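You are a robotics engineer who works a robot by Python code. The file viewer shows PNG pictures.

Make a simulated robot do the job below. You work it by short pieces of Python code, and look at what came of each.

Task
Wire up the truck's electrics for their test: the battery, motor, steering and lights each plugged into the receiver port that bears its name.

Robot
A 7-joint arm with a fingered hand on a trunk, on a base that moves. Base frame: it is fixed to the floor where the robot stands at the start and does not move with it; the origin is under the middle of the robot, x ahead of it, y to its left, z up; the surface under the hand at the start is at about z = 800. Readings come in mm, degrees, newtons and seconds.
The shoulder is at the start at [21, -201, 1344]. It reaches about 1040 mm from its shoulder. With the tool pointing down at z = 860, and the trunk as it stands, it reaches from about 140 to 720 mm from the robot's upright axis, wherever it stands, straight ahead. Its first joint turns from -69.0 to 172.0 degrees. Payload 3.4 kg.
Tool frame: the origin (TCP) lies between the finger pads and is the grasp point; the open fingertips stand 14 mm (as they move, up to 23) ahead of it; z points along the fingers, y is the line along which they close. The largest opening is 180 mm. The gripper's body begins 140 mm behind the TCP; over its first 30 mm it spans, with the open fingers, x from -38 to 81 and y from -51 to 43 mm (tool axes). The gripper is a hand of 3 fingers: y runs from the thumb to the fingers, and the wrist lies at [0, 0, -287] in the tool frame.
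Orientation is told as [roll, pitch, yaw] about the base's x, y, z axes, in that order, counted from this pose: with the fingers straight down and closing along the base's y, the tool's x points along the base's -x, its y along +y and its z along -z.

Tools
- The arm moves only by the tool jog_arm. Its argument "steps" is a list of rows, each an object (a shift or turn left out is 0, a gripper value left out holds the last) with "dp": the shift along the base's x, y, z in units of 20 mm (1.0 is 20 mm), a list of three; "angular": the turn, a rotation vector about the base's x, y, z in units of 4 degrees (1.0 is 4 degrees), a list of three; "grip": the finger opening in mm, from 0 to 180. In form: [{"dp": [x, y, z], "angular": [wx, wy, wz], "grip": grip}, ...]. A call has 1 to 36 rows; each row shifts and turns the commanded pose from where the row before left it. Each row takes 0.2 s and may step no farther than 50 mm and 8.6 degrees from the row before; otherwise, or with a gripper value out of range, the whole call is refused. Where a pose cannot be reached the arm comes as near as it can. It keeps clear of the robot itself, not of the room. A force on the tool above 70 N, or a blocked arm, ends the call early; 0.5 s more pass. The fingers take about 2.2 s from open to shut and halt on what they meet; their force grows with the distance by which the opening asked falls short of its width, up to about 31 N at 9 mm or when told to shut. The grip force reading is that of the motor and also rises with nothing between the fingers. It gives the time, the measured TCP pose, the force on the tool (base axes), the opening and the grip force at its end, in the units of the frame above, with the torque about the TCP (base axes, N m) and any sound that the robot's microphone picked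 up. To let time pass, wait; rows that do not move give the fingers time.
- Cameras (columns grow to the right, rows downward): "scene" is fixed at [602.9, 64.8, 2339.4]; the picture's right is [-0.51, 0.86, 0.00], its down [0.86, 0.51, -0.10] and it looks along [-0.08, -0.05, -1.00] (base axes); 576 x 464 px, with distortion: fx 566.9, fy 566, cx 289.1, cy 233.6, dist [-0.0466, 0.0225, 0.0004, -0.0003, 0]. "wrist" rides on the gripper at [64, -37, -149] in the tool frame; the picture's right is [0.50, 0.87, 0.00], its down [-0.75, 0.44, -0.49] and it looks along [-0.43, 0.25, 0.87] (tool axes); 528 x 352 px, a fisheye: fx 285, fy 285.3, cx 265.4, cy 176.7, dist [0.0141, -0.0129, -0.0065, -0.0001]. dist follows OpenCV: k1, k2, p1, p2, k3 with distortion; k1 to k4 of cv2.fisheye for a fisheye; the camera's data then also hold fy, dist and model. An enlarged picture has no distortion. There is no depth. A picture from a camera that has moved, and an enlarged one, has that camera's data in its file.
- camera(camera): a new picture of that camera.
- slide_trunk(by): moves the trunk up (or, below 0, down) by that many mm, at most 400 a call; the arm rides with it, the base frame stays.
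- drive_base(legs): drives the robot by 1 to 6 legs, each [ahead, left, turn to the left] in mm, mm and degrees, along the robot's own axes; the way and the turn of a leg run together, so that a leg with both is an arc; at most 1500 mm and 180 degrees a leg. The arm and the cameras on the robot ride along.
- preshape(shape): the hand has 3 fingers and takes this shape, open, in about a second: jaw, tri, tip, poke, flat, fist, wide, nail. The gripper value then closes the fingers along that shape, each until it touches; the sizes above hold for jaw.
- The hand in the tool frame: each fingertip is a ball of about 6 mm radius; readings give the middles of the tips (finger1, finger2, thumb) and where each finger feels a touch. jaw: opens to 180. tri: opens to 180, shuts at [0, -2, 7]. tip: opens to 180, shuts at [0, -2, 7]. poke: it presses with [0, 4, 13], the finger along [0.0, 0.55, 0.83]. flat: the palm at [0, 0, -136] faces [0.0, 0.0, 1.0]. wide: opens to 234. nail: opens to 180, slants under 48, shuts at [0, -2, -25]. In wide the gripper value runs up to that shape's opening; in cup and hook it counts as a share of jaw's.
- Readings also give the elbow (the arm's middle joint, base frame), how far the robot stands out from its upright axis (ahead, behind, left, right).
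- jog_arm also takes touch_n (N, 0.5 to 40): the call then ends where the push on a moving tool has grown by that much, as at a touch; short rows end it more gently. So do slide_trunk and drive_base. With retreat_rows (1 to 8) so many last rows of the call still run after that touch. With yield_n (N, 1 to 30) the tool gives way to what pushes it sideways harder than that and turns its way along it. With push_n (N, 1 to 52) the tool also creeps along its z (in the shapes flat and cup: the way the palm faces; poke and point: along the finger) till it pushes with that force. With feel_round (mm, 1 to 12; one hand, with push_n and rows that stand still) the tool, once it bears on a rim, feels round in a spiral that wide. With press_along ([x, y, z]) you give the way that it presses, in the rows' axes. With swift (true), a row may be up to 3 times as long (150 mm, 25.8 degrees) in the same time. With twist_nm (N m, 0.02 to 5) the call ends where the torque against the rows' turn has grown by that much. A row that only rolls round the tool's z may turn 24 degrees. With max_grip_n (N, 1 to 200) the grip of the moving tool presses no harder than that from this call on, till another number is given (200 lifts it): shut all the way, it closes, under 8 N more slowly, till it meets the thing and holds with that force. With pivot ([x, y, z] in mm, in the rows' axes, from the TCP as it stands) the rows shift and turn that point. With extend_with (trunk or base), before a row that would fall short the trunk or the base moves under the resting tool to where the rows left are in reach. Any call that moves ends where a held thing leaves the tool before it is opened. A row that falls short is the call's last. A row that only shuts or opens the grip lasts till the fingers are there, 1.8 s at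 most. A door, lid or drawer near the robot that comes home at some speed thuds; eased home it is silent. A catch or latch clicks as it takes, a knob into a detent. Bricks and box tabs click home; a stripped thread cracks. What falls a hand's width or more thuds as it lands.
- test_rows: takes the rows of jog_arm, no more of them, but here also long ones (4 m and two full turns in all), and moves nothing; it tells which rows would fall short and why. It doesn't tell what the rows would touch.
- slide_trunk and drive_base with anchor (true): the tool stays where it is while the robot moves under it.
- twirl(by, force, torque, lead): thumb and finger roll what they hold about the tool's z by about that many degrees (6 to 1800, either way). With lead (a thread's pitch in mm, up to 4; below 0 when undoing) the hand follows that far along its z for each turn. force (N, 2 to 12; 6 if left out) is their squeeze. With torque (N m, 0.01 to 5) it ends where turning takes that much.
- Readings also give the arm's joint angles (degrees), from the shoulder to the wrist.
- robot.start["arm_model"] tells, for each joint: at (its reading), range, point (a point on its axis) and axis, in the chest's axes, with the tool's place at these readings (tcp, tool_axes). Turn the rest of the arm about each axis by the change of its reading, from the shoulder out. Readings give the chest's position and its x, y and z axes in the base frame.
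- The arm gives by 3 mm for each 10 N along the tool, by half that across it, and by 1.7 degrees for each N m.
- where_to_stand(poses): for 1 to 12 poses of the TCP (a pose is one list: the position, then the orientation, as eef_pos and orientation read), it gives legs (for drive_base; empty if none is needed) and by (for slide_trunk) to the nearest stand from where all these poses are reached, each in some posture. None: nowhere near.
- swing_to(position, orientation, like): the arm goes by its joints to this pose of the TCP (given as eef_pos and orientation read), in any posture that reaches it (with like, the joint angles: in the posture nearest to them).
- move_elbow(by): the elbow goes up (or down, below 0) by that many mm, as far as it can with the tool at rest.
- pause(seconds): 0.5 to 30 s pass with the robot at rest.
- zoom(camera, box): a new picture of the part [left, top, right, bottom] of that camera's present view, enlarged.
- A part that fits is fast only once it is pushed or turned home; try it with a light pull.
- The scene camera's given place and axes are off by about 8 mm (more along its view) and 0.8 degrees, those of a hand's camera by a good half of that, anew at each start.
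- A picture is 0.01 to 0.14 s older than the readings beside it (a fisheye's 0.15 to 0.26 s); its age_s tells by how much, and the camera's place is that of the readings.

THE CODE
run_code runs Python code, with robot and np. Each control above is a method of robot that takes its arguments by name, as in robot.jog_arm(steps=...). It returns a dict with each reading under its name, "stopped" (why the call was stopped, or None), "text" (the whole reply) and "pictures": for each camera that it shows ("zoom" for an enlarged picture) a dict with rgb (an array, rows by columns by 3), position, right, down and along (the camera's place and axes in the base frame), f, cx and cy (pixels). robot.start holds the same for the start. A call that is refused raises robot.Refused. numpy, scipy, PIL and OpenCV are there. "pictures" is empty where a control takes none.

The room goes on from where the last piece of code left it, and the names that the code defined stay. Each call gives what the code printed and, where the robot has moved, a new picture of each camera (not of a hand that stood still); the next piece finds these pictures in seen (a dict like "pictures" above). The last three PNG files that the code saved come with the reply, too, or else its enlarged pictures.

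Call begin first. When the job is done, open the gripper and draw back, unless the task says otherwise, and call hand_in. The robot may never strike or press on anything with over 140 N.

Request:
begin()

```text
The code runs in /workdir/runs/start0.
time_s: 0.0
eef_pos: [445.9, -157.0, 1145.5]
orientation: [0.2, 0.0, 0.0]
ft_force: [0.6, -0.4, 0.2]
torque: [-0.02, -0.01, -0.02]
width: 180.0
grasp_force: 0.1
shape: jaw
fingertips: [[84.0, 48.5, 7.4], [-83.3, 47.9, 6.7], [0.5, -95.3, 7.5]]
joint angles: [85.9, 47.3, -70.4, 107.9, -88.0, 106.6, 150.3]
elbow: [304.5, -459.6, 1335.4]
trunk travel left (down, up): [-450.0, 92.0]
robot x, y, heading: [-1.2, 2.2, 0.1]
stands out: [557.0, 256.0, 239.0, 549.0]
chest position: [4.5, -5.4, 1344.1]
chest axes: [[1.0, 0.0, -0.0075], [0.0, 1.0, 0.0043], [0.0075, -0.0043, 1.0]]
at 0 s; pictures: scene, wrist
```

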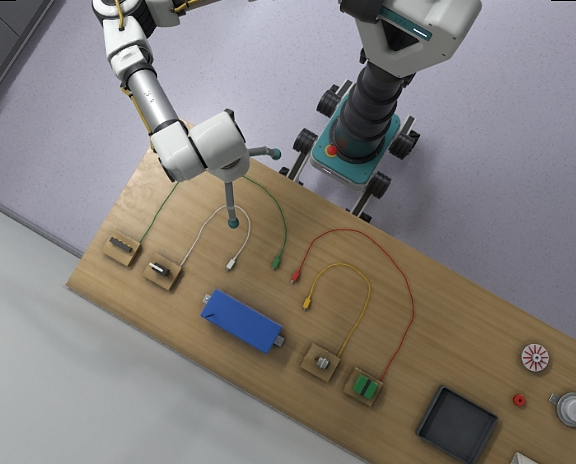

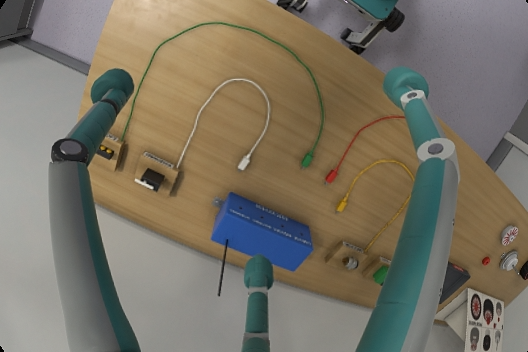

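```python
print(robot.start.keys())
for k,v in robot.start['pictures'].items():
    print(k,{a:b for a,b in v.items() if a!='rgb'})
print(robot.start['arm_model'])
z=robot.zoom(camera='wrist',box=[200,180,330,290])
z=robot.zoom(camera='scene',box=[190,240,330,360])
z=robot.zoom(camera='scene',box=[90,200,210,300])
print({a:b for a,b in z['pictures']['zoom'].items() if a!='rgb'}, z['pictures']['zoom']['rgb'].shape)
```

```text
dict_keys(['stopped', 'text', 'time_s', 'eef_pos', 'orientation', 'ft_force', 'torque', 'width', 'grasp_force', 'shape', 'fingertips', 'joint angles', 'elbow', 'trunk travel left (down, up)', 'robot x, y, heading', 'stands out', 'chest position', 'chest axes', 'pictures', 'arm_model'])
scene {'position': array([ 602.9,   64.8, 2339.4]), 'right': array([-0.5112,  0.8595,  0.    ]), 'down': array([ 0.8555,  0.5088, -0.096 ]), 'along': array([-0.0825, -0.0491, -0.9954]), 'f': 566.9, 'cx': 289.1, 'cy': 233.6, 'fy': 566.0, 'dist': array([-0.0466,  0.0225,  0.0004, -0.0003,  0.    ]), 'model': 'radial', 'age_s': 0.092}
wrist {'position': array([ 382.5, -192.9, 1292.9]), 'right': array([-0.4987,  0.8668,  0.002 ]), 'down': array([0.7551, 0.4333, 0.4921]), 'along': array([ 0.4257,  0.2469, -0.8705]), 'f': 285.0, 'cx': 265.4, 'cy': 176.7, 'fy': 285.3, 'dist': array([ 0.0141, -0.0129, -0.0065, -0.0001]), 'model': 'fisheye', 'age_s': 0.208}
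{'at': [85.91, 47.31, -70.44, 107.87, -87.97, 106.57, 150.33], 'range': [[-66.0, 170.0], [-23.0, 147.0], [-147.0, 147.0], [2.0, 144.0], [-164.0, 164.0], [-115.0, 115.0], [-172.0, 172.0]], 'point': [[16.2, -120.3, 1.1], [16.2, -195.2, 1.4], [94.3, -280.1, -3.6], [299.4, -457.6, -6.2], [380.8, -378.9, 27.5], [437.2, -144.4, 95.2], [437.7, -144.8, 40.2]], 'axis': [[0.0, -1.0, 0.0043], [-0.0686, -0.0043, -0.9976], [0.6764, -0.7353, -0.0434], [-0.1809, -0.2229, 0.9579], [0.4721, 0.8347, 0.2834], [-0.8687, 0.4953, -0.0118], [0.0093, -0.0074, -0.9999]], 'slides': [False, False, False, False, False, False, False], 'tcp': [439.8, -146.6, -192.0], 'tool_axes': [[-1.0, 0.0003, -0.0093], [0.0004, 1.0, -0.0074], [0.0093, -0.0074, -0.9999]]}
{'position': array([ 602.9,   64.8, 2339.4]), 'right': array([-0.5112,  0.8595,  0.    ]), 'down': array([ 0.8555,  0.5088, -0.096 ]), 'along': array([-0.0825, -0.0491, -0.9954]), 'f': 2593.8, 'cx': 926.9, 'cy': 154.8, 'age_s': 0.092} (461, 576, 3)
at 0 s; pictures: 002_zoom.png, 003_zoom.png, 004_zoom.png
```

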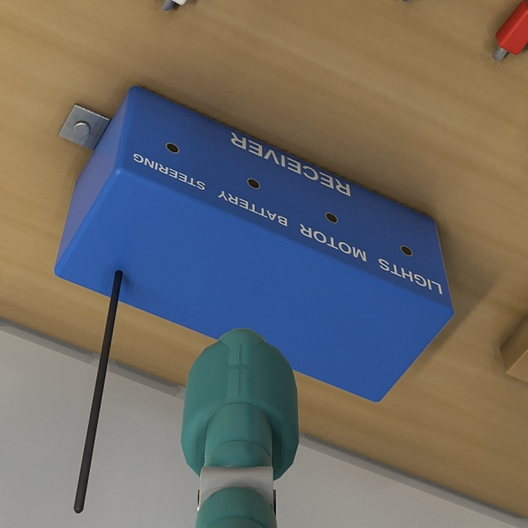

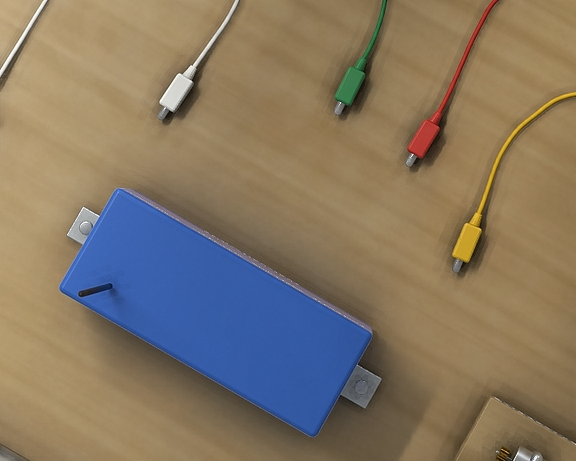

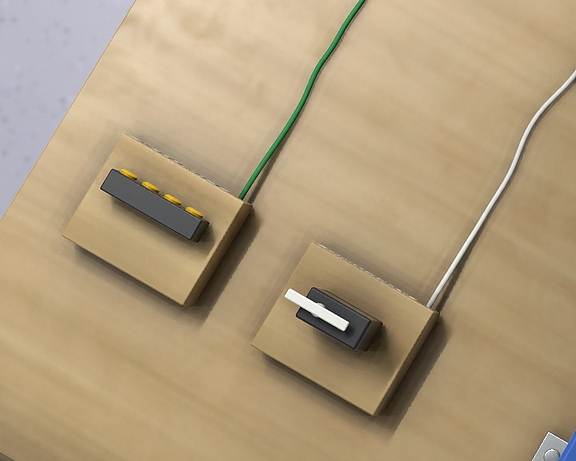

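```python
z=robot.zoom(camera='wrist',box=[80,120,200,210])
z=robot.zoom(camera='wrist',box=[310,220,410,300])
z=robot.zoom(camera='scene',box=[290,330,400,420])
```

```text
at 0 s; pictures: 005_zoom.png, 006_zoom.png, 007_zoom.png
```

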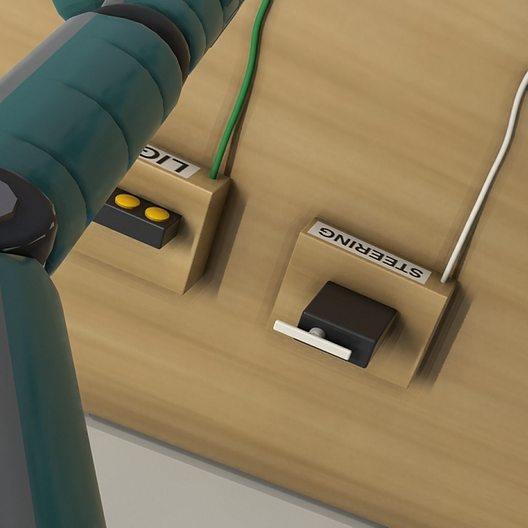

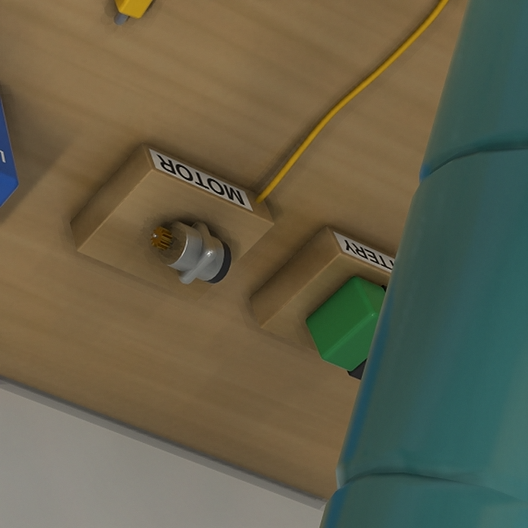

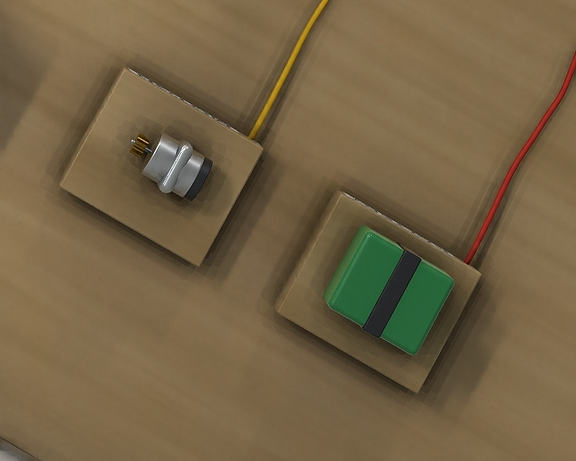

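```python
z=robot.zoom(camera='wrist',box=[290,140,370,220])
z=robot.zoom(camera='wrist',box=[220,130,280,190])
z=robot.zoom(camera='scene',box=[255,245,335,320])
```

```text
at 0 s; pictures: 008_zoom.png, 009_zoom.png, 010_zoom.png
```

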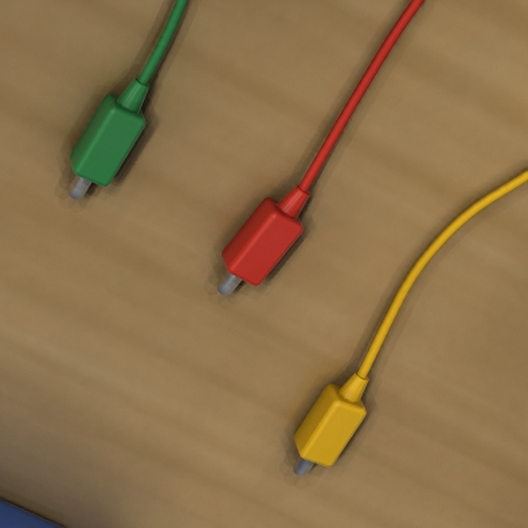

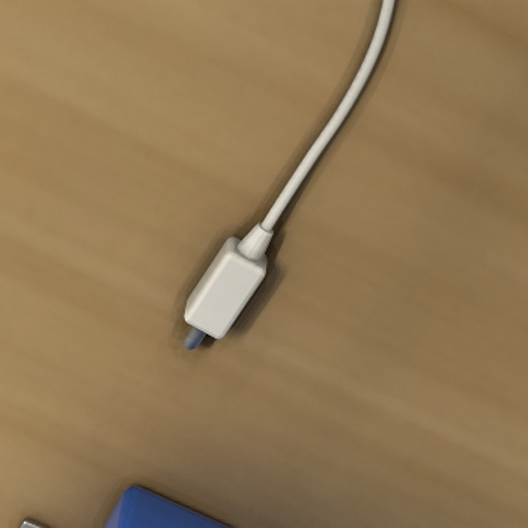

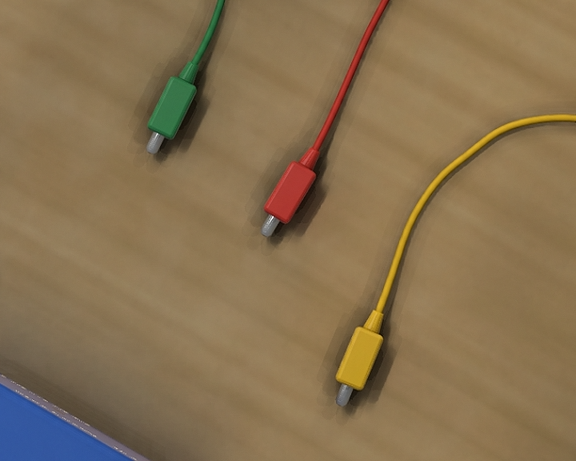

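```python
import cv2, json
from scipy.spatial.transform import Rotation as Rot
from PIL import Image
np.set_printoptions(precision=2,suppress=True,linewidth=160)
def camR(p): return np.array([p['right'],p['down'],p['along']]).T
def raycam(p,uv):
    u,v=uv
    K=np.array([[p['f'],0,p['cx']],[0,p.get('fy',p['f']),p['cy']],[0,0,1.]])
    if p.get('model')=='fisheye':
        xy=cv2.fisheye.undistortPoints(np.array([[[u,v]]],float),K,np.array(p['dist'],float))[0,0]
    elif p.get('model')=='radial':
        xy=cv2.undistortPoints(np.array([[[u,v]]],float),K,np.array(p['dist'],float))[0,0]
    else: xy=np.array([(u-p['cx'])/p['f'],(v-p['cy'])/p['f']])
    d=np.array([xy[0],xy[1],1.]); return d/np.linalg.norm(d)
def ray(p,uv):
    d=camR(p)@raycam(p,uv); return np.array(p['position'],float),d/np.linalg.norm(d)
def onz(p,uv,z):
    o,d=ray(p,uv); return o+d*(z-o[2])/d[2]
def tri(obs):
    A=np.zeros((3,3));b=np.zeros(3);rs=[ray(p,uv) for p,uv in obs]
    for o,d in rs:
        M=np.eye(3)-np.outer(d,d);A+=M;b+=M@o
    X=np.linalg.solve(A,b)
    return X,[round(float(np.linalg.norm(np.cross(X-o,d))),2) for o,d in rs]
def proj(p,X):
    c=camR(p).T@(np.array(X,float)-p['position'])
    K=np.array([[p['f'],0,p['cx']],[0,p.get('fy',p['f']),p['cy']],[0,0,1.]])
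    if p.get('model')=='fisheye':
        return cv2.fisheye.projectPoints(c.reshape(1,1,3),np.zeros(3),np.zeros(3),K,np.array(p['dist'],float))[0][0,0]
    if p.get('model')=='radial':
        return cv2.projectPoints(c.reshape(1,1,3),np.zeros(3),np.zeros(3),K,np.array(p['dist'],float))[0][0,0]
    return np.array([p['f']*c[0]/c[2]+p['cx'],p['f']*c[1]/c[2]+p['cy']])
def Z(cam,box): return robot.zoom(camera=cam,box=[int(round(b)) for b in box])['pictures']['zoom']
w2=Z('wrist',[200,180,330,290]); s3=Z('scene',[190,240,330,360])
print({a:b for a,b in w2.items() if a!='rgb'})
for n,a,b in [('screw',(82,130),(86,227)),('antenna top',(79,510),(82,293)),('antenna base',(119,273),(111,286)),('top front R',(71,185),(120,188)),('top front L',(454,312),(373,335)),('top back L',(379,401),(316,436)),('top back R',(55,272),(60,290)),('red tip',(499,57),(411,163))]:
    print(n,tri([(w2,a),(s3,b)]))
for n,b in [('white',(177,93)),('green',(350,86)),('red',(424,139)),('yellow',(467,243))]:
    print(n,onz(s3,b,810))
```

```text
{'position': array([ 382.5, -192.9, 1292.9]), 'right': array([-0.5 ,  0.87,  0.  ]), 'down': array([0.76, 0.43, 0.49]), 'along': array([ 0.43,  0.25, -0.87]), 'f': 1077.9, 'cx': 265.5, 'cy': 27.9, 'age_s': 0.208}
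screw (array([ 741.8 , -109.06,  786.21]), [2.81, 2.81])
antenna top (array([ 757.72,  -66.28, 1006.3 ]), [1.69, 1.69])
antenna base (array([760.18, -65.81, 863.35]), [2.07, 2.07])
top front R (array([ 704.78, -104.24,  875.47]), [9.45, 9.45])
top front L (array([696.86, 103.04, 862.7 ]), [2.83, 2.83])
top back L (array([774.01, 104.67, 863.25]), [2.87, 2.87])
top back R (array([780.68, -94.32, 858.5 ]), [2.23, 2.23])
red tip (array([583.03,  66.18, 791.53]), [3.44, 3.44])
white [ 628.02 -102.88  810.  ]
green [561.42  -0.55 810.  ]
red [566.8   63.34 810.  ]
yellow [613.9  126.31 810.  ]
at 0 s; pictures: 011_zoom.png, 012_zoom.png
```

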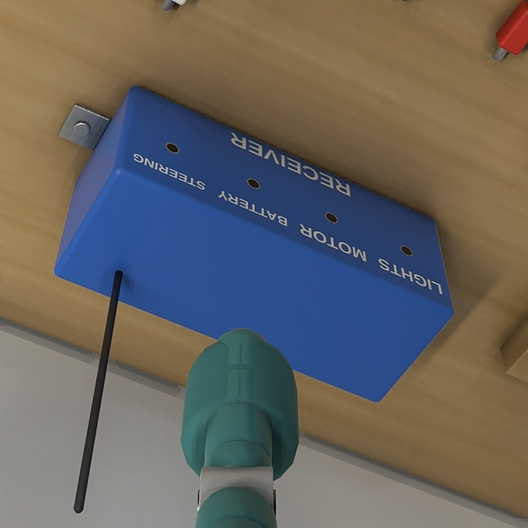

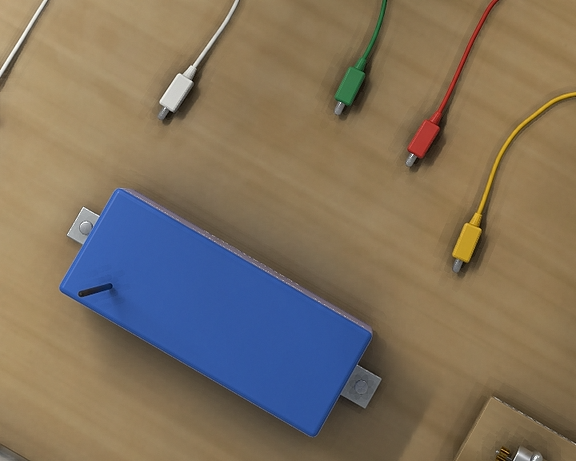

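```python
def rep(r,extra=()):
    print('t',r['time_s'],'pos',r['eef_pos'],'ori',r['orientation'],'F',r['ft_force'],'T',r['torque'],'w',r['width'],'gf',r['grasp_force'],'stop',r['stopped'])
    for k in extra: print('  ',k,r.get(k))
for sh in ['jaw','tri','tip']:
    r=robot.preshape(shape=sh)
    for g in [40,24,14]:
        r=robot.jog_arm(steps=[{'grip':g},{}])
        print(sh,g,r['width'],r['fingertips'])
print(r['text'])
```

```text
jaw 40 40.7 [[22.1, 12.7, 7.0], [-22.7, 13.3, 7.6], [-0.5, -25.6, 6.9]]
jaw 24 24.3 [[15.7, 9.2, 6.7], [-16.2, 9.4, 6.7], [-0.2, -18.0, 6.5]]
jaw 14 11.9 [[11.1, 5.6, 7.1], [-11.1, 6.2, 7.5], [0.3, -12.6, 7.2]]
tri 40 39.7 [[23.2, 12.9, 6.6], [-22.8, 12.7, 6.9], [-0.6, -25.8, 7.4]]
tri 24 24.0 [[14.5, 8.8, 6.4], [-15.3, 9.0, 6.7], [0.4, -17.7, 6.6]]
tri 14 14.6 [[11.3, 6.4, 7.9], [-10.7, 5.9, 6.9], [0.2, -14.4, 6.8]]
tip 40 39.4 [[22.0, 13.1, 7.7], [-23.2, 13.1, 7.8], [0.0, -26.2, 6.0]]
tip 24 22.5 [[13.3, 8.5, 6.9], [-13.1, 8.6, 7.4], [0.1, -17.0, 6.5]]
tip 14 13.1 [[10.6, 5.8, 7.4], [-11.9, 6.6, 7.6], [-0.2, -12.7, 7.0]]
time_s: 17.9
eef_pos: [445.8, -155.4, 1146.8]
orientation: [0.2, 0.0, 0.0]
ft_force: [-0.3, -0.3, -1.3]
mean force: [-0.06, -0.09, -0.16]
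torque: [0.02, -0.02, -0.02]
width: 13.1
grasp_force: 0.0
shape: tip
fingertips: [[10.6, 5.8, 7.4], [-11.9, 6.6, 7.6], [-0.2, -12.7, 7.0]]
joint angles: [86.0, 47.2, -70.4, 108.0, -87.8, 106.7, 150.6]
elbow: [306.5, -463.6, 1332.4]
joints allow a turn about the tool's z of: [20.0, -320.0]
trunk travel left (down, up): [-450.0, 92.0]
robot x, y, heading: [-1.2, 2.2, 0.1]
stands out: [556.0, 256.0, 239.0, 548.0]
chest position: [4.6, -5.4, 1344.1]
chest axes: [[1.0, 0.0, -0.0075], [0.0, 1.0, 0.0043], [0.0075, -0.0043, 1.0]]
at 18 s; pictures: scene, wrist
```

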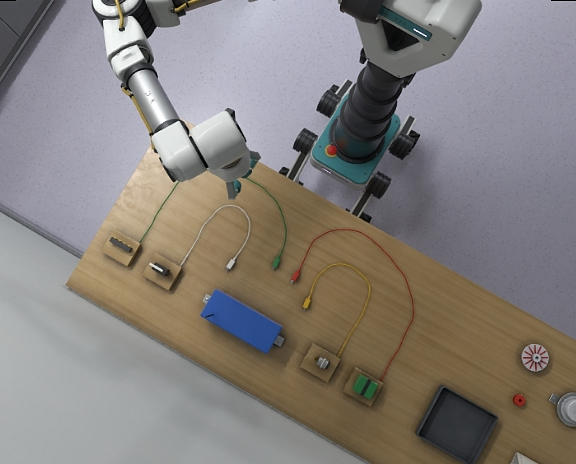

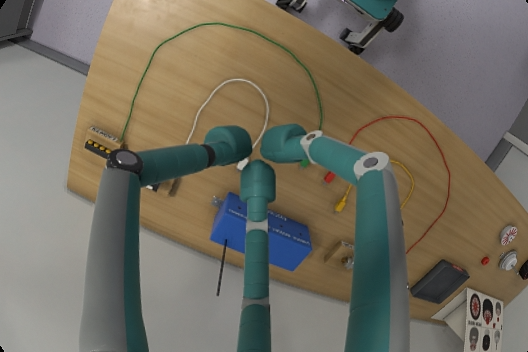

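```python
R0=np.diag([-1.,1,-1])
def Rof(ori): return Rot.from_euler('xyz',ori,degrees=True).as_matrix()@R0
def to_tool(p,r):
    R=Rof(r['orientation']);t=np.array(r['eef_pos'])
    q=dict(p); q['position']=R.T@(p['position']-t)
    for k in('right','down','along'): q[k]=R.T@p[k]
    return q
def onplane(p,uv,n,c):
    o,d=ray(p,uv);n=np.array(n,float);return o+d*(c-n@o)/(n@d)
wt=to_tool(seen['wrist'],r); print({a:b for a,b in wt.items() if a!='rgb'})
for uv in [(248,146),(228,145),(210,153),(124,162),(110,250),(110,345)]:
    print(uv,onplane(wt,uv,[1,0,0],0))
for f in r['fingertips']: print(proj(wt,f))
zt=Z('wrist',[190,100,330,240])
r=robot.preshape(shape='nail')
for g in [48,36,24,14]:
    r=robot.jog_arm(steps=[{'grip':g},{}])
    print(g,r['width'],r['fingertips'])
zn=Z('wrist',[170,80,350,260])
```

```text
{'position': array([  65.4 ,  -36.69, -147.53]), 'right': array([0.5 , 0.87, 0.  ]), 'down': array([-0.75,  0.44, -0.49]), 'along': array([-0.42,  0.24,  0.87]), 'f': 285.0, 'cx': 265.4, 'cy': 176.7, 'fy': 285.3, 'dist': array([ 0.01, -0.01, -0.01, -0.  ]), 'model': 'fisheye', 'age_s': 0.186}
(248, 146) [  0.   -11.71  14.16]
(228, 145) [  0.   -23.9    1.54]
(210, 153) [  0.   -31.63 -17.72]
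(124, 162) [  0.   -61.68 -57.48]
(110, 250) [  0.   -48.09 -97.71]
(110, 345) [   0.    -38.31 -123.31]
[281.77 149.84]
[264.09 178.76]
[245.69 150.28]
48 47.9 [[25.8, 15.2, -24.1], [-25.7, 15.4, -24.4], [0.1, -29.7, -25.5]]
36 35.6 [[20.7, 11.8, -25.5], [-20.7, 11.8, -24.9], [-0.4, -23.6, -24.8]]
24 23.9 [[14.6, 8.9, -24.5], [-15.6, 8.8, -24.9], [-0.4, -18.8, -24.9]]
14 12.5 [[10.0, 5.2, -26.3], [-10.1, 4.7, -25.4], [-0.3, -11.5, -24.8]]
at 24 s; pictures: scene, wrist, 026_zoom.png, 032_zoom.png
```

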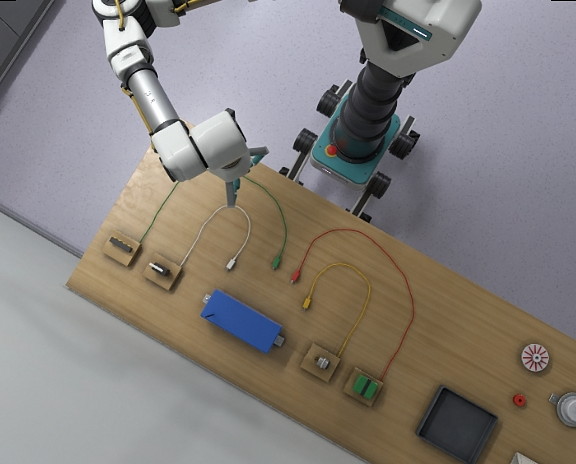

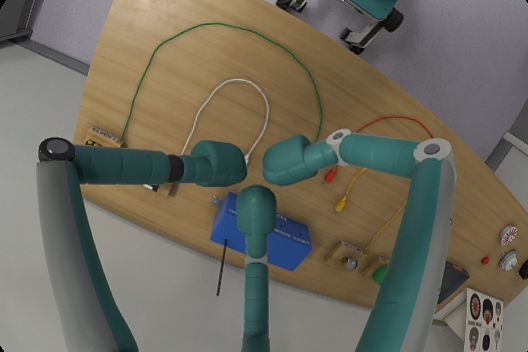

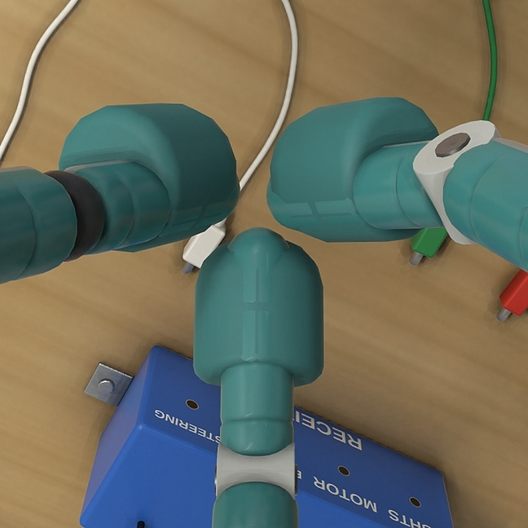

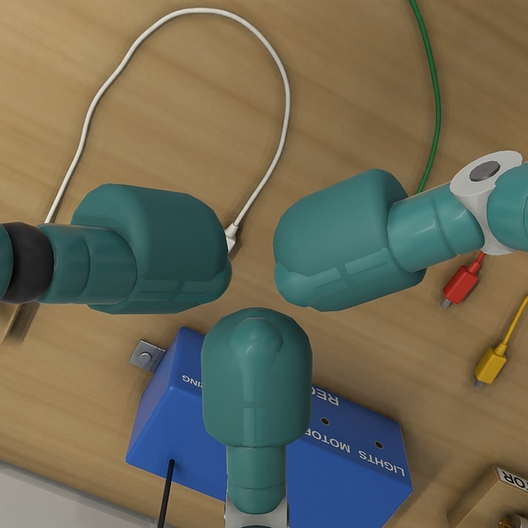

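```python
LAST={}
def upd(r):
    LAST['r']=r; return r
def cur():
    r=LAST['r']; return np.array(r['eef_pos'],float),Rof(r['orientation'])
def oriof(R): return Rot.from_matrix(R@R0.T).as_euler('xyz',degrees=True)
def rows_to(p,R=None,step=30,astep=6,grip=None,p0=None,Ra=None):
    pc,Rc=cur()
    if p0 is not None: pc=np.array(p0,float)
    if Ra is not None: Rc=Ra
    dp=np.array(p,float)-pc
    rv=np.zeros(3) if R is None else Rot.from_matrix(R@Rc.T).as_rotvec(degrees=True)
    n=int(max(1,np.ceil(np.linalg.norm(dp)/step),np.ceil(np.linalg.norm(rv)/astep)))
    rows=[{'dp':list(dp/n/20),'angular':list(rv/n/4)} for _ in range(n)]
    if grip is not None:
        for w in rows: w['grip']=grip
    return rows
def goto(p,R=None,step=30,astep=6,grip=None,quiet=False,**kw):
    rows=rows_to(p,R,step,astep,grip)
    while rows:
        r=upd(robot.jog_arm(steps=rows[:36],**kw)); rows=rows[36:]
        if r['stopped']: break
    if not quiet: rep(r)
    return r
def still(n=2,**kw):
    return upd(robot.jog_arm(steps=[{} for _ in range(n)],**kw))
def Rz(a): return Rot.from_euler('z',a,degrees=True).as_matrix()
def Ry(a): return Rot.from_euler('y',a,degrees=True).as_matrix()
def Rx(a): return Rot.from_euler('x',a,degrees=True).as_matrix()
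def zoomat(cam,X,half,base=None):
    p=base if base is not None else robot.camera(camera=cam)['pictures'][cam]
    u,v=proj(p,X); H,W=p['rgb'].shape[:2]
    u=np.clip(u,half,W-half); v=np.clip(v,half,H-half)
    return Z(cam,[u-half,v-half,u+half,v+half])
r=upd(robot.preshape(shape='jaw'))
r=upd(robot.jog_arm(steps=[{'grip':180},{}]))
r=goto([540,-40,940],R0)
r=upd(robot.pause(seconds=0.6)); rep(r,['joint angles','elbow','chest position'])
V=[]
pw=robot.camera(camera='wrist')['pictures']['wrist']
za=zoomat('wrist',[700,-40,832],50,pw); zb=zoomat('wrist',[700,50,832],50,pw); zc=zoomat('wrist',[562,0,806],35,pw)
```

```text
t 28.1 pos [540.1, -41.1, 940.0] ori [0.2, 0.1, 0.0] F [0.9, -0.2, 0.4] T [-0.01, 0.0, 0.02] w 179.3 gf 0.0 stop None
t 28.7 pos [540.1, -41.1, 939.7] ori [0.2, 0.0, 0.0] F [0.8, 0.4, 0.1] T [0.01, 0.0, 0.04] w 179.3 gf 0.1 stop None
   joint angles [74.4, 27.6, -82.7, 83.9, -104.1, 88.3, 145.6]
   elbow [364.2, -350.3, 1246.0]
   chest position [6.5, -4.8, 1342.4]
at 29 s; pictures: scene, wrist, 039_zoom.png, 040_zoom.png, 041_zoom.png
```

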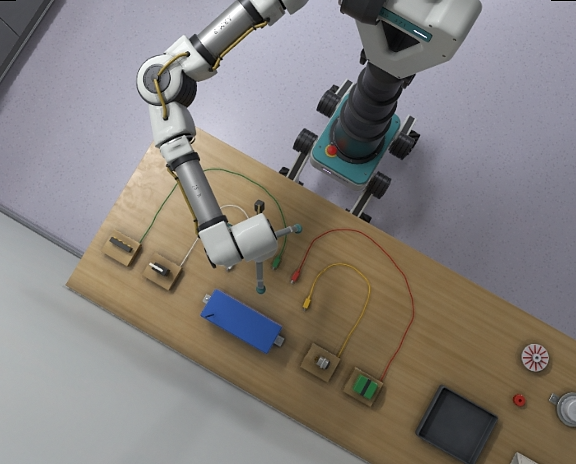

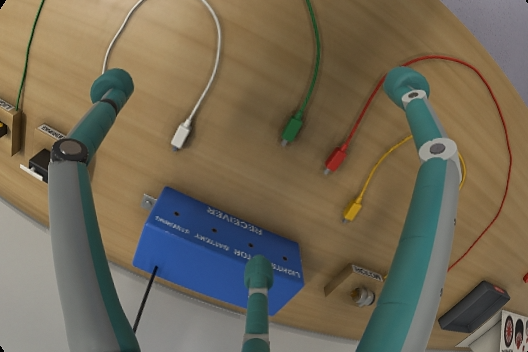

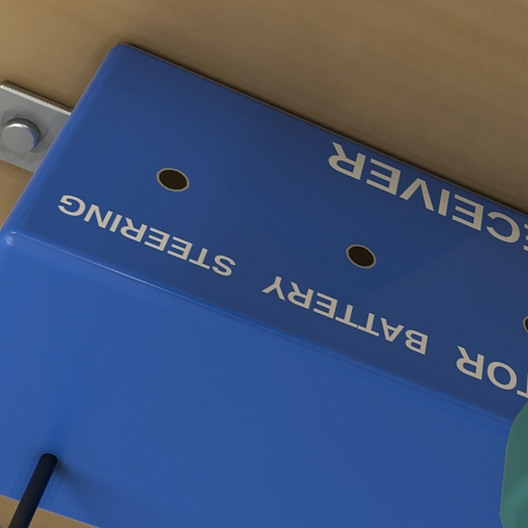

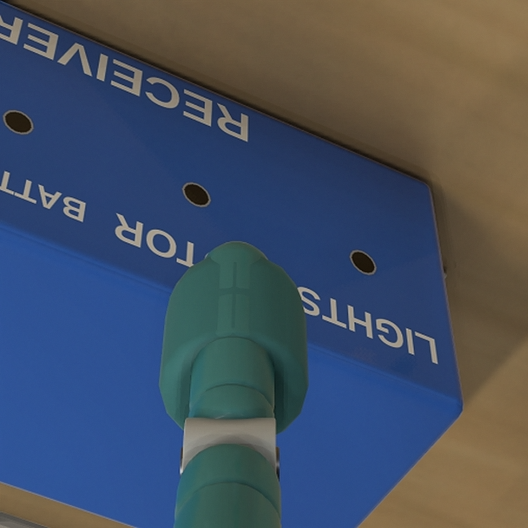

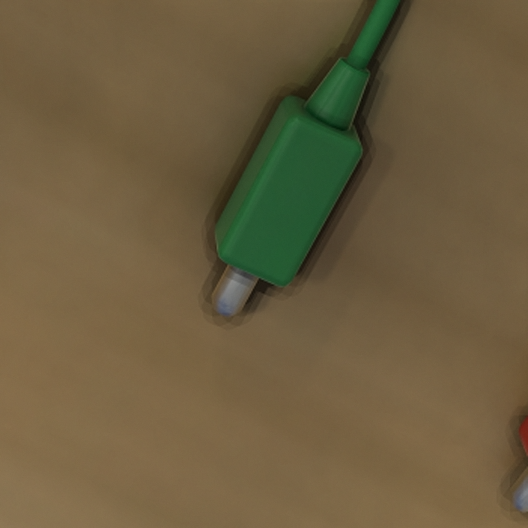

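```python
import os,glob
from scipy import ndimage as ndi
def find_ports(z,minarea=60):
    im=z['rgb'].astype(float)
    g=cv2.GaussianBlur(im,(0,0),1.0)
    blue=(g[...,2]-np.maximum(g[...,0],g[...,1]))>18
    dark=(~blue)&(g.max(2)<62)
    lab,n=ndi.label(dark);out=[]
    for i in range(1,n+1):
        m=lab==i;a=m.sum()
        if a<minarea or a>20000: continue
        ys,xs=np.nonzero(m)
        if xs.min()<3 or ys.min()<3 or xs.max()>m.shape[1]-4 or ys.max()>m.shape[0]-4: continue
        k=max(6,int(0.35*np.sqrt(a)))
        ring=ndi.binary_dilation(m,iterations=k+3)&~ndi.binary_dilation(m,iterations=k)
        if blue[ring].mean()<0.9: continue
        C=np.cov(np.array([xs,ys]));ev=np.sqrt(np.linalg.eigvalsh(C))*2
        if abs(np.pi*ev[0]*ev[1]/a-1)>0.06: continue
        out.append((xs.mean(),ys.mean(),ev[0],ev[1]))
    return out
for z in (w2,za,zb): print(np.array(find_ports(z)))
pa=find_ports(za);pb=find_ports(zb);p0=find_ports(w2,20)
print(np.array(p0))
for q in sorted(p0): print(onplane(w2,q[:2],[1,0,0],700))
for q in sorted(pa): print(onplane(za,q[:2],[1,0,0],700))
for q in sorted(pb): print(onplane(zb,q[:2],[1,0,0],700))
print({a:b for a,b in za.items() if a!='rgb'})
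print(glob.glob('*')[-8:])
```

```text
[[172.   147.5    3.38   5.9 ]
 [253.25 183.2    3.24   6.07]]
[[172.37 179.25   8.77  13.95]
 [360.75 255.83   8.67  13.29]]
[[ 17.75 121.71   8.66  13.57]
 [196.11 194.19   8.22  13.13]
 [362.54 261.89   7.78  13.04]]
[[172.   147.5    3.38   5.9 ]
 [253.25 183.2    3.24   6.07]
 [331.24 217.45   3.19   5.87]
 [406.   250.2    3.12   5.71]]
[700.   -66.65 824.14]
[700.   -16.87 822.89]
[700.    33.15 821.62]
[700.    83.3  820.27]
[700.   -70.6  825.56]
[700.   -20.44 824.55]
[700.   -20.48 824.58]
[700.    30.12 823.55]
[700.    81.08 822.53]
{'position': array([ 475.3,  -79.3, 1088.4]), 'right': array([-0.5 ,  0.87,  0.  ]), 'down': array([0.76, 0.43, 0.49]), 'along': array([ 0.42,  0.25, -0.87]), 'f': 1339.9, 'cx': 605.1, 'cy': -2.4, 'age_s': 0.189}
['now.json', 'printed.txt', 'pics']
at 29 s; pictures: none, as the robot has not moved
```

```python
def RT(phi,yaw=0,roll=0): return Rz(yaw)@Rx(roll)@Ry(-phi)@Rz(90)@R0
PORT=np.array([[700,-70,825],[700,-20,824],[700,30,823],[700,81,822.]])
OBS=[]
def observe(tag,half=30):
    r=upd(robot.pause(seconds=0.7))
    pw=robot.camera(camera='wrist')['pictures']['wrist']
    got=[]
    for i,P in enumerate(PORT):
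        u,v=proj(pw,P)
        if not(12<u<516 and 12<v<340): continue
        z=zoomat('wrist',P,half,pw)
        c=find_ports(z)
        if not c: continue
        e=proj(z,P); d=[np.hypot(q[0]-e[0],q[1]-e[1]) for q in c]; j=int(np.argmin(d))
        mm=d[j]/z['f']*np.linalg.norm(P-z['position'])
        if mm<16:
            OBS.append(dict(tag=tag,i=i,cam={k:v for k,v in z.items() if k!='rgb'},uv=c[j][:2],ev=c[j][2:],pos=np.array(r['eef_pos']),ori=np.array(r['orientation'])))
            got.append((i,round(mm,1)))
    V.append((tag,pw,r)); print(tag,got,r['eef_pos'],r['orientation'],r['joint angles'])
observe('a')
for tag,p,R in [('b',[540,70,925],R0),('c',[530,0,930],Rz(45)@R0),('d',[560,0,930],RT(20)),('e',[580,0,925],RT(48))]:
    t=robot.test_rows(steps=rows_to(p,R)); print(t['text'][:300])
    r=goto(p,R,quiet=True)
    if r['stopped']: print(r['stopped']); break
    observe(tag)
Image.fromarray(V[-2][1]['rgb']).save('v1.png')
```

```text
a [(0, np.float64(0.8)), (1, np.float64(0.6)), (2, np.float64(0.5)), (3, np.float64(0.5))] [540.1, -41.2, 939.7] [0.2, 0.0, 0.0] [74.4, 27.6, -82.7, 83.9, -104.1, 88.3, 145.6]
every row is in reach
fingertips at the last pose, as now bent (base frame): [[456.0, 119.0, 918.0], [624.0, 119.0, 918.0], [540.0, -25.0, 919.0]]
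b [(1, np.float64(5.1)), (2, np.float64(4.5)), (3, np.float64(4.5))] [539.2, 69.7, 925.1] [-0.3, -0.1, 0.0] [73.9, 12.1, -83.6, 72.9, -106.6, 88.1, 150.2]
every row is in reach
fingertips at the last pose, as now bent (base frame): [[437.0, -24.0, 923.0], [556.0, 95.0, 922.0], [598.0, -66.0, 923.0]]
c [(0, np.float64(7.2)), (1, np.float64(6.3)), (2, np.float64(6.2)), (3, np.float64(5.9))] [529.0, 1.4, 929.0] [0.1, 0.1, 45.0] [75.4, 22.4, -86.1, 82.0, -103.5, 86.4, 104.6]
every row is in reach
fingertips at the last pose, as now bent (base frame): [[518.0, -84.0, 908.0], [518.0, 84.0, 907.0], [654.0, 0.0, 957.0]]
d [(1, np.float64(11.8)), (2, np.float64(11.6)), (3, np.float64(11.2))] [561.9, 0.7, 930.2] [-20.1, 0.0, 89.9] [80.0, 25.3, -94.0, 95.8, -120.0, 76.8, 75.0]
every row is in reach
fingertips at the last pose, as now bent (base frame): [[552.0, -85.0, 885.0], [552.0, 83.0, 885.0], [648.0, 0.0, 992.0]]
e [(0, np.float64(12.5)), (1, np.float64(11.9)), (2, np.float64(12.2)), (3, np.float64(12.2))] [578.6, 0.6, 926.2] [-48.2, 0.2, 90.0] [76.6, 24.4, -102.3, 110.8, -157.2, 82.2, 98.4]
at 40 s; pictures: scene, wrist, v1.png
```

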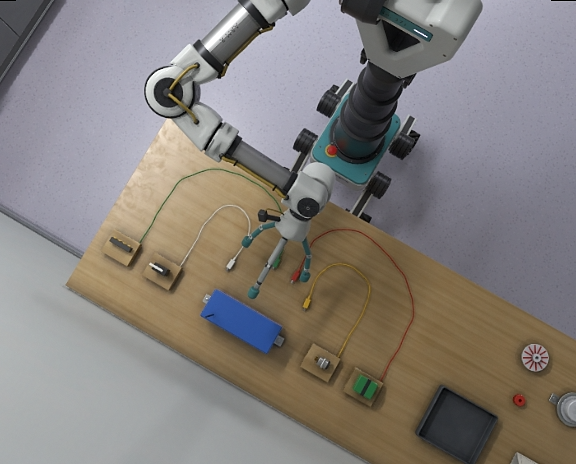

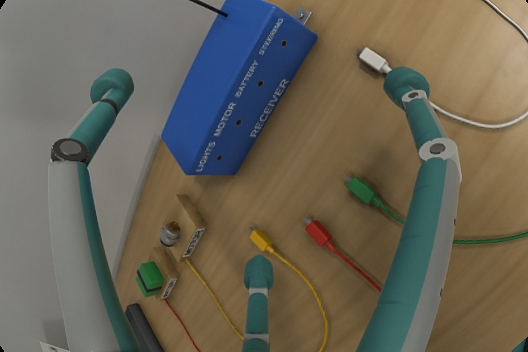

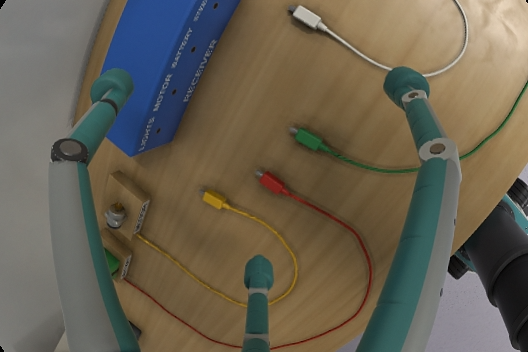

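```python
from scipy.optimize import least_squares
for tag,p,R in [('f',[590,90,915],RT(45)),('g',[590,-70,915],RT(42))]:
    r=goto(p,R,quiet=True)
    if r['stopped']: print(r['stopped']); break
    observe(tag)
def fixcam(c,x):
    q=dict(c);R=camR(c)
    q['position']=np.array(c['position'])+R@x[:3]
    R2=R@Rot.from_rotvec(x[3:6],degrees=True).as_matrix()
    q['right'],q['down'],q['along']=R2.T
    return q
def ports_of(x):
    d=np.array([-np.sin(np.radians(x[9])),np.cos(np.radians(x[9])),0])
    return np.array([x[6:9]+d*x[10]*(i-1.5) for i in range(4)])
def resid(x):
    P=ports_of(x);out=[]
    for o in OBS:
        c=fixcam(o['cam'],x);e=proj(c,P[o['i']])-o['uv']
        out+=list(e/c['f']*np.linalg.norm(P[o['i']]-c['position'])/0.4)
    out+=list(x[:3]/4)+list(x[3:6]/0.5)
    return np.array(out)
s=least_squares(resid,np.r_[np.zeros(6),700,5,824,0,50.])
print(s.x);print(np.sqrt(np.diag(np.linalg.inv(s.jac.T@s.jac))))
for o,e in zip(OBS,s.fun[:-6].reshape(-1,2)*0.4): print(o['tag'],o['i'],e)
print(ports_of(s.x))
```

```text
f [(2, np.float64(6.9)), (3, np.float64(6.4))] [588.3, 89.4, 913.8] [-44.9, -0.3, 90.0] [74.0, 12.1, -98.7, 97.7, -153.2, 81.9, 95.7]
g [(0, np.float64(12.9)), (1, np.float64(13.0)), (2, np.float64(13.9)), (3, np.float64(14.5))] [590.8, -72.3, 916.9] [-41.8, -0.2, 90.2] [78.9, 35.0, -102.6, 110.5, -149.4, 71.7, 91.0]
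[  3.04   1.76 -10.98   0.12   0.4   -0.33 685.13   4.81 843.99   1.69  48.21]
[1.04 1.1  0.53 0.19 0.19 0.11 0.27 0.22 0.49 0.13 0.09]
a 0 [0.31 0.49]
a 1 [0.28 0.26]
a 2 [0.24 0.01]
a 3 [ 0.14 -0.22]
b 1 [-0.65 -0.03]
b 2 [-0.47 -0.2 ]
b 3 [-0.38 -0.39]
c 0 [-0.05 -0.06]
c 1 [0.2  0.13]
c 2 [0.35 0.24]
c 3 [0.38 0.23]
d 1 [-0.03 -0.74]
d 2 [-0.03 -0.64]
d 3 [-0.05 -0.47]
e 0 [0.36 0.32]
e 1 [ 0.42 -0.  ]
e 2 [ 0.4  -0.21]
e 3 [ 0.34 -0.27]
f 2 [-0.83  0.53]
f 3 [-0.81  0.56]
g 0 [0.02 0.16]
g 1 [0.04 0.08]
g 2 [0.01 0.09]
g 3 [-0.08  0.17]
[[687.27 -67.47 843.99]
 [685.84 -19.28 843.99]
 [684.42  28.9  843.99]
 [683.    77.09 843.99]]
at 45 s; pictures: scene, wrist, 090_zoom.png, 091_zoom.png, 092_zoom.png
```

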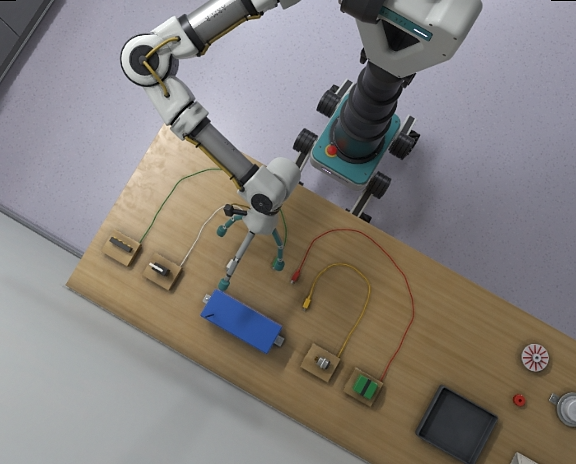

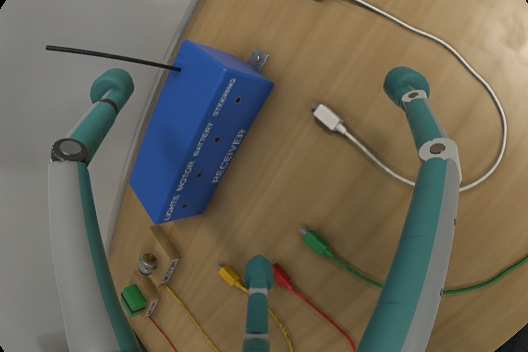

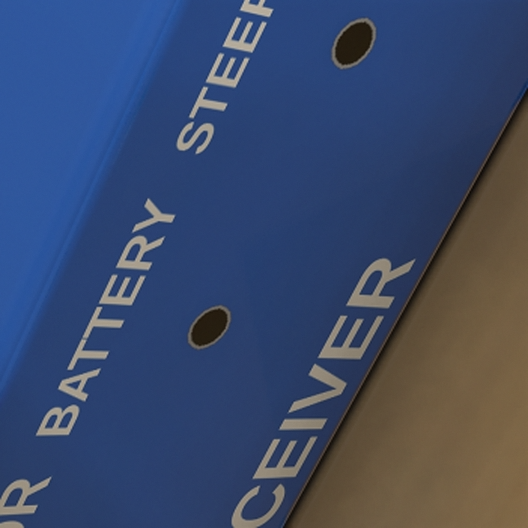

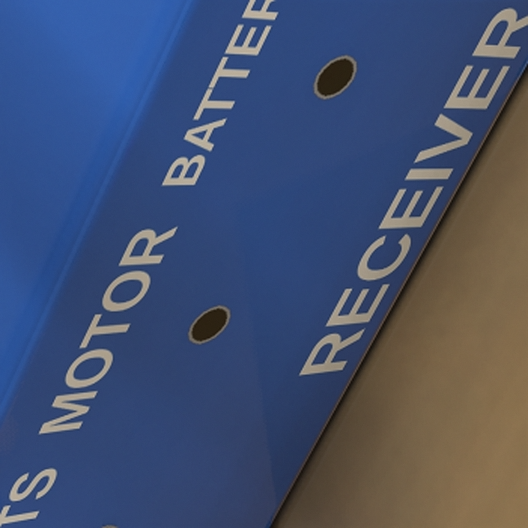

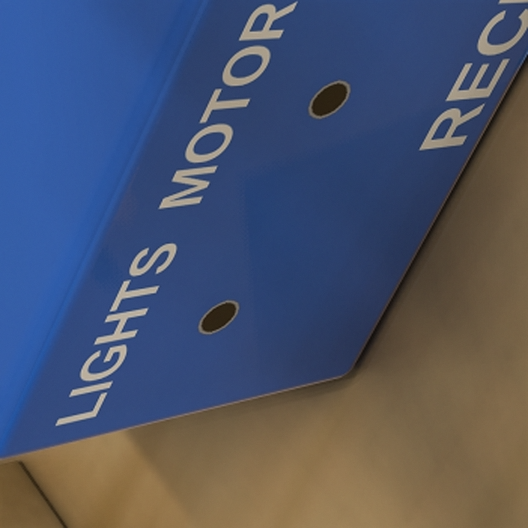

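```python
CAL=s.x[:6].copy(); PORT=ports_of(s.x); RYAW=s.x[9]
NF=np.array([np.cos(np.radians(RYAW)),np.sin(np.radians(RYAW)),0]); CF=NF@PORT[0]
def C(p): return fixcam(p,CAL)
for z,uv in [(za,(120,44)),(za,(8,236)),(za,(250,340)),(zb,(430,182)),(zb,(461,405))]:
    print(uv,onplane(C(z),uv,NF,CF))
print([round(o['ev'][1]/o['cam']['f']*np.linalg.norm(PORT[o['i']]-C(o['cam'])['position'])*2,2) for o in OBS])
pw=robot.camera(camera='wrist')['pictures']['wrist']
zg=Z('wrist',[290,215,345,270]); zw=Z('wrist',[300,92,355,147])
print(onz(C(zc),(227,312),808),onz(C(pw),(303,229),808))
zs=Z('scene',[205,195,305,295])
```

```text
(120, 44) [688.05 -93.9  802.39]
(8, 236) [688.04 -93.53 879.01]
(250, 340) [686.43 -39.16 882.34]
(430, 182) [682.23 102.98 801.35]
(461, 405) [682.28 101.56 878.85]
[np.float64(7.12), np.float64(6.58), np.float64(6.67), np.float64(6.98), np.float64(8.22), np.float64(7.3), np.float64(6.8), np.float64(9.68), np.float64(8.07), np.float64(7.25), np.float64(6.98), np.float64(7.57), np.float64(6.89), np.float64(6.84), np.float64(8.18), np.float64(7.03), np.float64(6.66), np.float64(6.52), np.float64(7.84), np.float64(6.94), np.float64(6.81), np.float64(6.64), np.float64(6.6), np.float64(6.83)]
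[566.7    3.21 808.  ] [564.47  -0.05 808.  ]
at 45 s; pictures: 095_zoom.png, 096_zoom.png, 097_zoom.png
```

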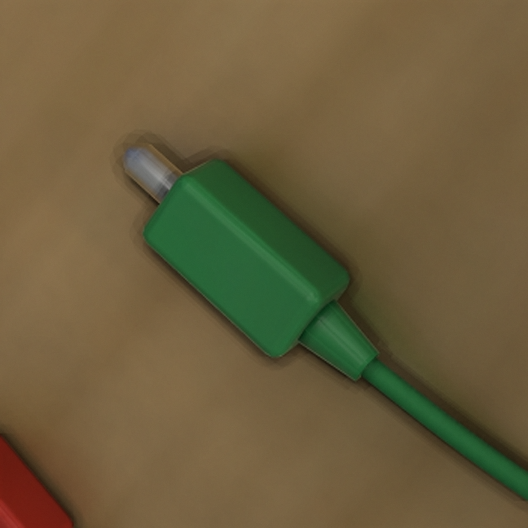

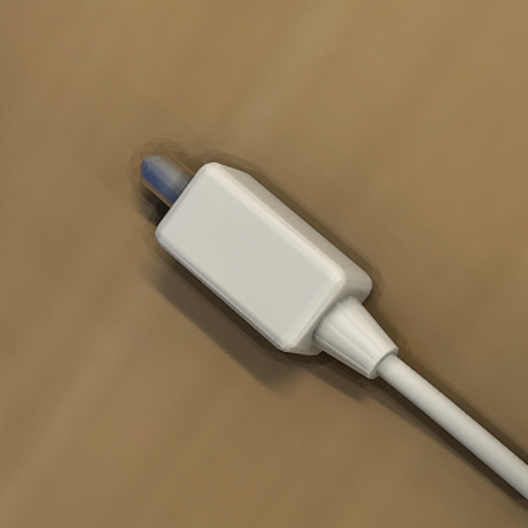

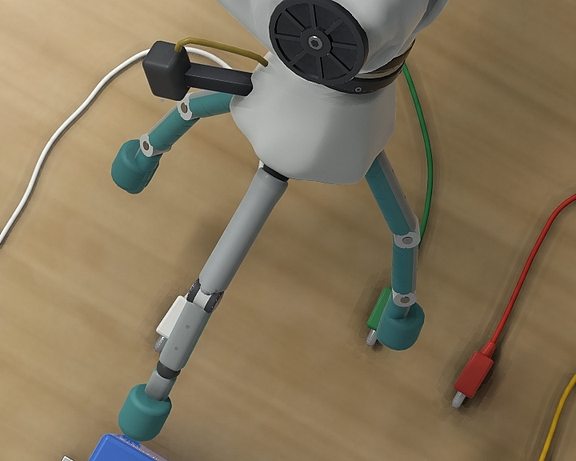

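```python
pts={}
for n,a,b in [('FRt',(222,261),(183,183)),('FLt',(287,286),(145,235)),('RLt',(362,147),(275,357)),('RRt',(301,118),(315,300)),('RRb',(286,97),(349,280)),('FRb',(215,238),(218,161)),('tip',(224,313),(127,152)),('reliefend',(355,65),(369,368)),('pinbase',(243,268),(172,190))]:
    X,e=tri([(C(zc),a),(C(zg),b)]);pts[n]=X;print(n,X,e)
print('len',np.linalg.norm(pts['FRt']-pts['RRt']),np.linalg.norm(pts['FLt']-pts['RLt']),'wid',np.linalg.norm(pts['FRt']-pts['FLt']),np.linalg.norm(pts['RRt']-pts['RLt']))
r=LAST['r']
def draw(p,pl,name,scale=1,r=3):
    im=cv2.resize(p['rgb'],None,fx=scale,fy=scale,interpolation=cv2.INTER_CUBIC).copy()
    for X in pl:
        u,v=(proj(p,X)+0.5)*scale-0.5; cv2.circle(im,(int(round(u)),int(round(v))),r,(255,0,255),1)
    Image.fromarray(im).save(name)
def drawballs(p,pl,name,rad=6,scale=1):
    im=cv2.resize(p['rgb'],None,fx=scale,fy=scale,interpolation=cv2.INTER_CUBIC).copy()
    for X in pl:
        d=X-p['position'];d/=np.linalg.norm(d);a=np.cross(d,[0.3,0.2,1]);a/=np.linalg.norm(a);b=np.cross(d,a)
        P=np.array([(proj(p,X+rad*(a*np.cos(t)+b*np.sin(t)))+0.5)*scale-0.5 for t in np.linspace(0,6.283,40)])
        cv2.polylines(im,[np.round(P).astype(np.int32)],True,(255,0,255),1)
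    Image.fromarray(im).save(name)
def tipsW(r): return np.array(r['eef_pos'])+np.array(r['fingertips'])@Rof(r['orientation']).T
r=goto([560,-20,930],RT(45),quiet=True)
r=upd(robot.preshape(shape='tri'))
r=upd(robot.jog_arm(steps=[{'grip':14},{},{}]))
r=upd(robot.pause(seconds=0.6));rep(r,['fingertips'])
zt=Z('wrist',[200,100,330,230])
drawballs(C(zt),tipsW(r),'tipsC.png'); drawballs(zt,tipsW(r),'tipsU.png')
zs=zoomat('scene',r['eef_pos'],40); Image.fromarray(zs['rgb']).save('zs.png')
```

```text
FRt [557.63  -3.76 813.6 ] [0.41, 0.41]
FLt [557.17   8.18 810.7 ] [0.14, 0.14]
RLt [532.47   5.47 811.73] [0.1, 0.1]
RRt [533.81  -4.5  810.15] [0.22, 0.22]
RRb [533.25  -6.83 803.7 ] [0.16, 0.16]
FRb [558.22  -3.86 801.97] [0.64, 0.64]
tip [567.71   3.41 806.14] [0.0, 0.0]
reliefend [523.21  -1.36 807.08] [0.13, 0.13]
pinbase [558.93   1.33 808.02] [0.14, 0.14]
len 24.07657065833754 24.870989312295535 wid 12.294096256898735 10.18560573457037
t 51.0 pos [562.0, -20.0, 929.6] ori [-45.0, 0.2, 89.8] F [-0.5, 0.0, 1.0] T [0.0, 0.01, 0.0] w 13.5 gf 0.2 stop None
   fingertips [[12.0, 6.9, 6.4], [-10.4, 7.3, 7.1], [-0.4, -14.5, 8.0]]
at 51 s; pictures: scene, wrist, tipsC.png, tipsU.png, zs.png
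```

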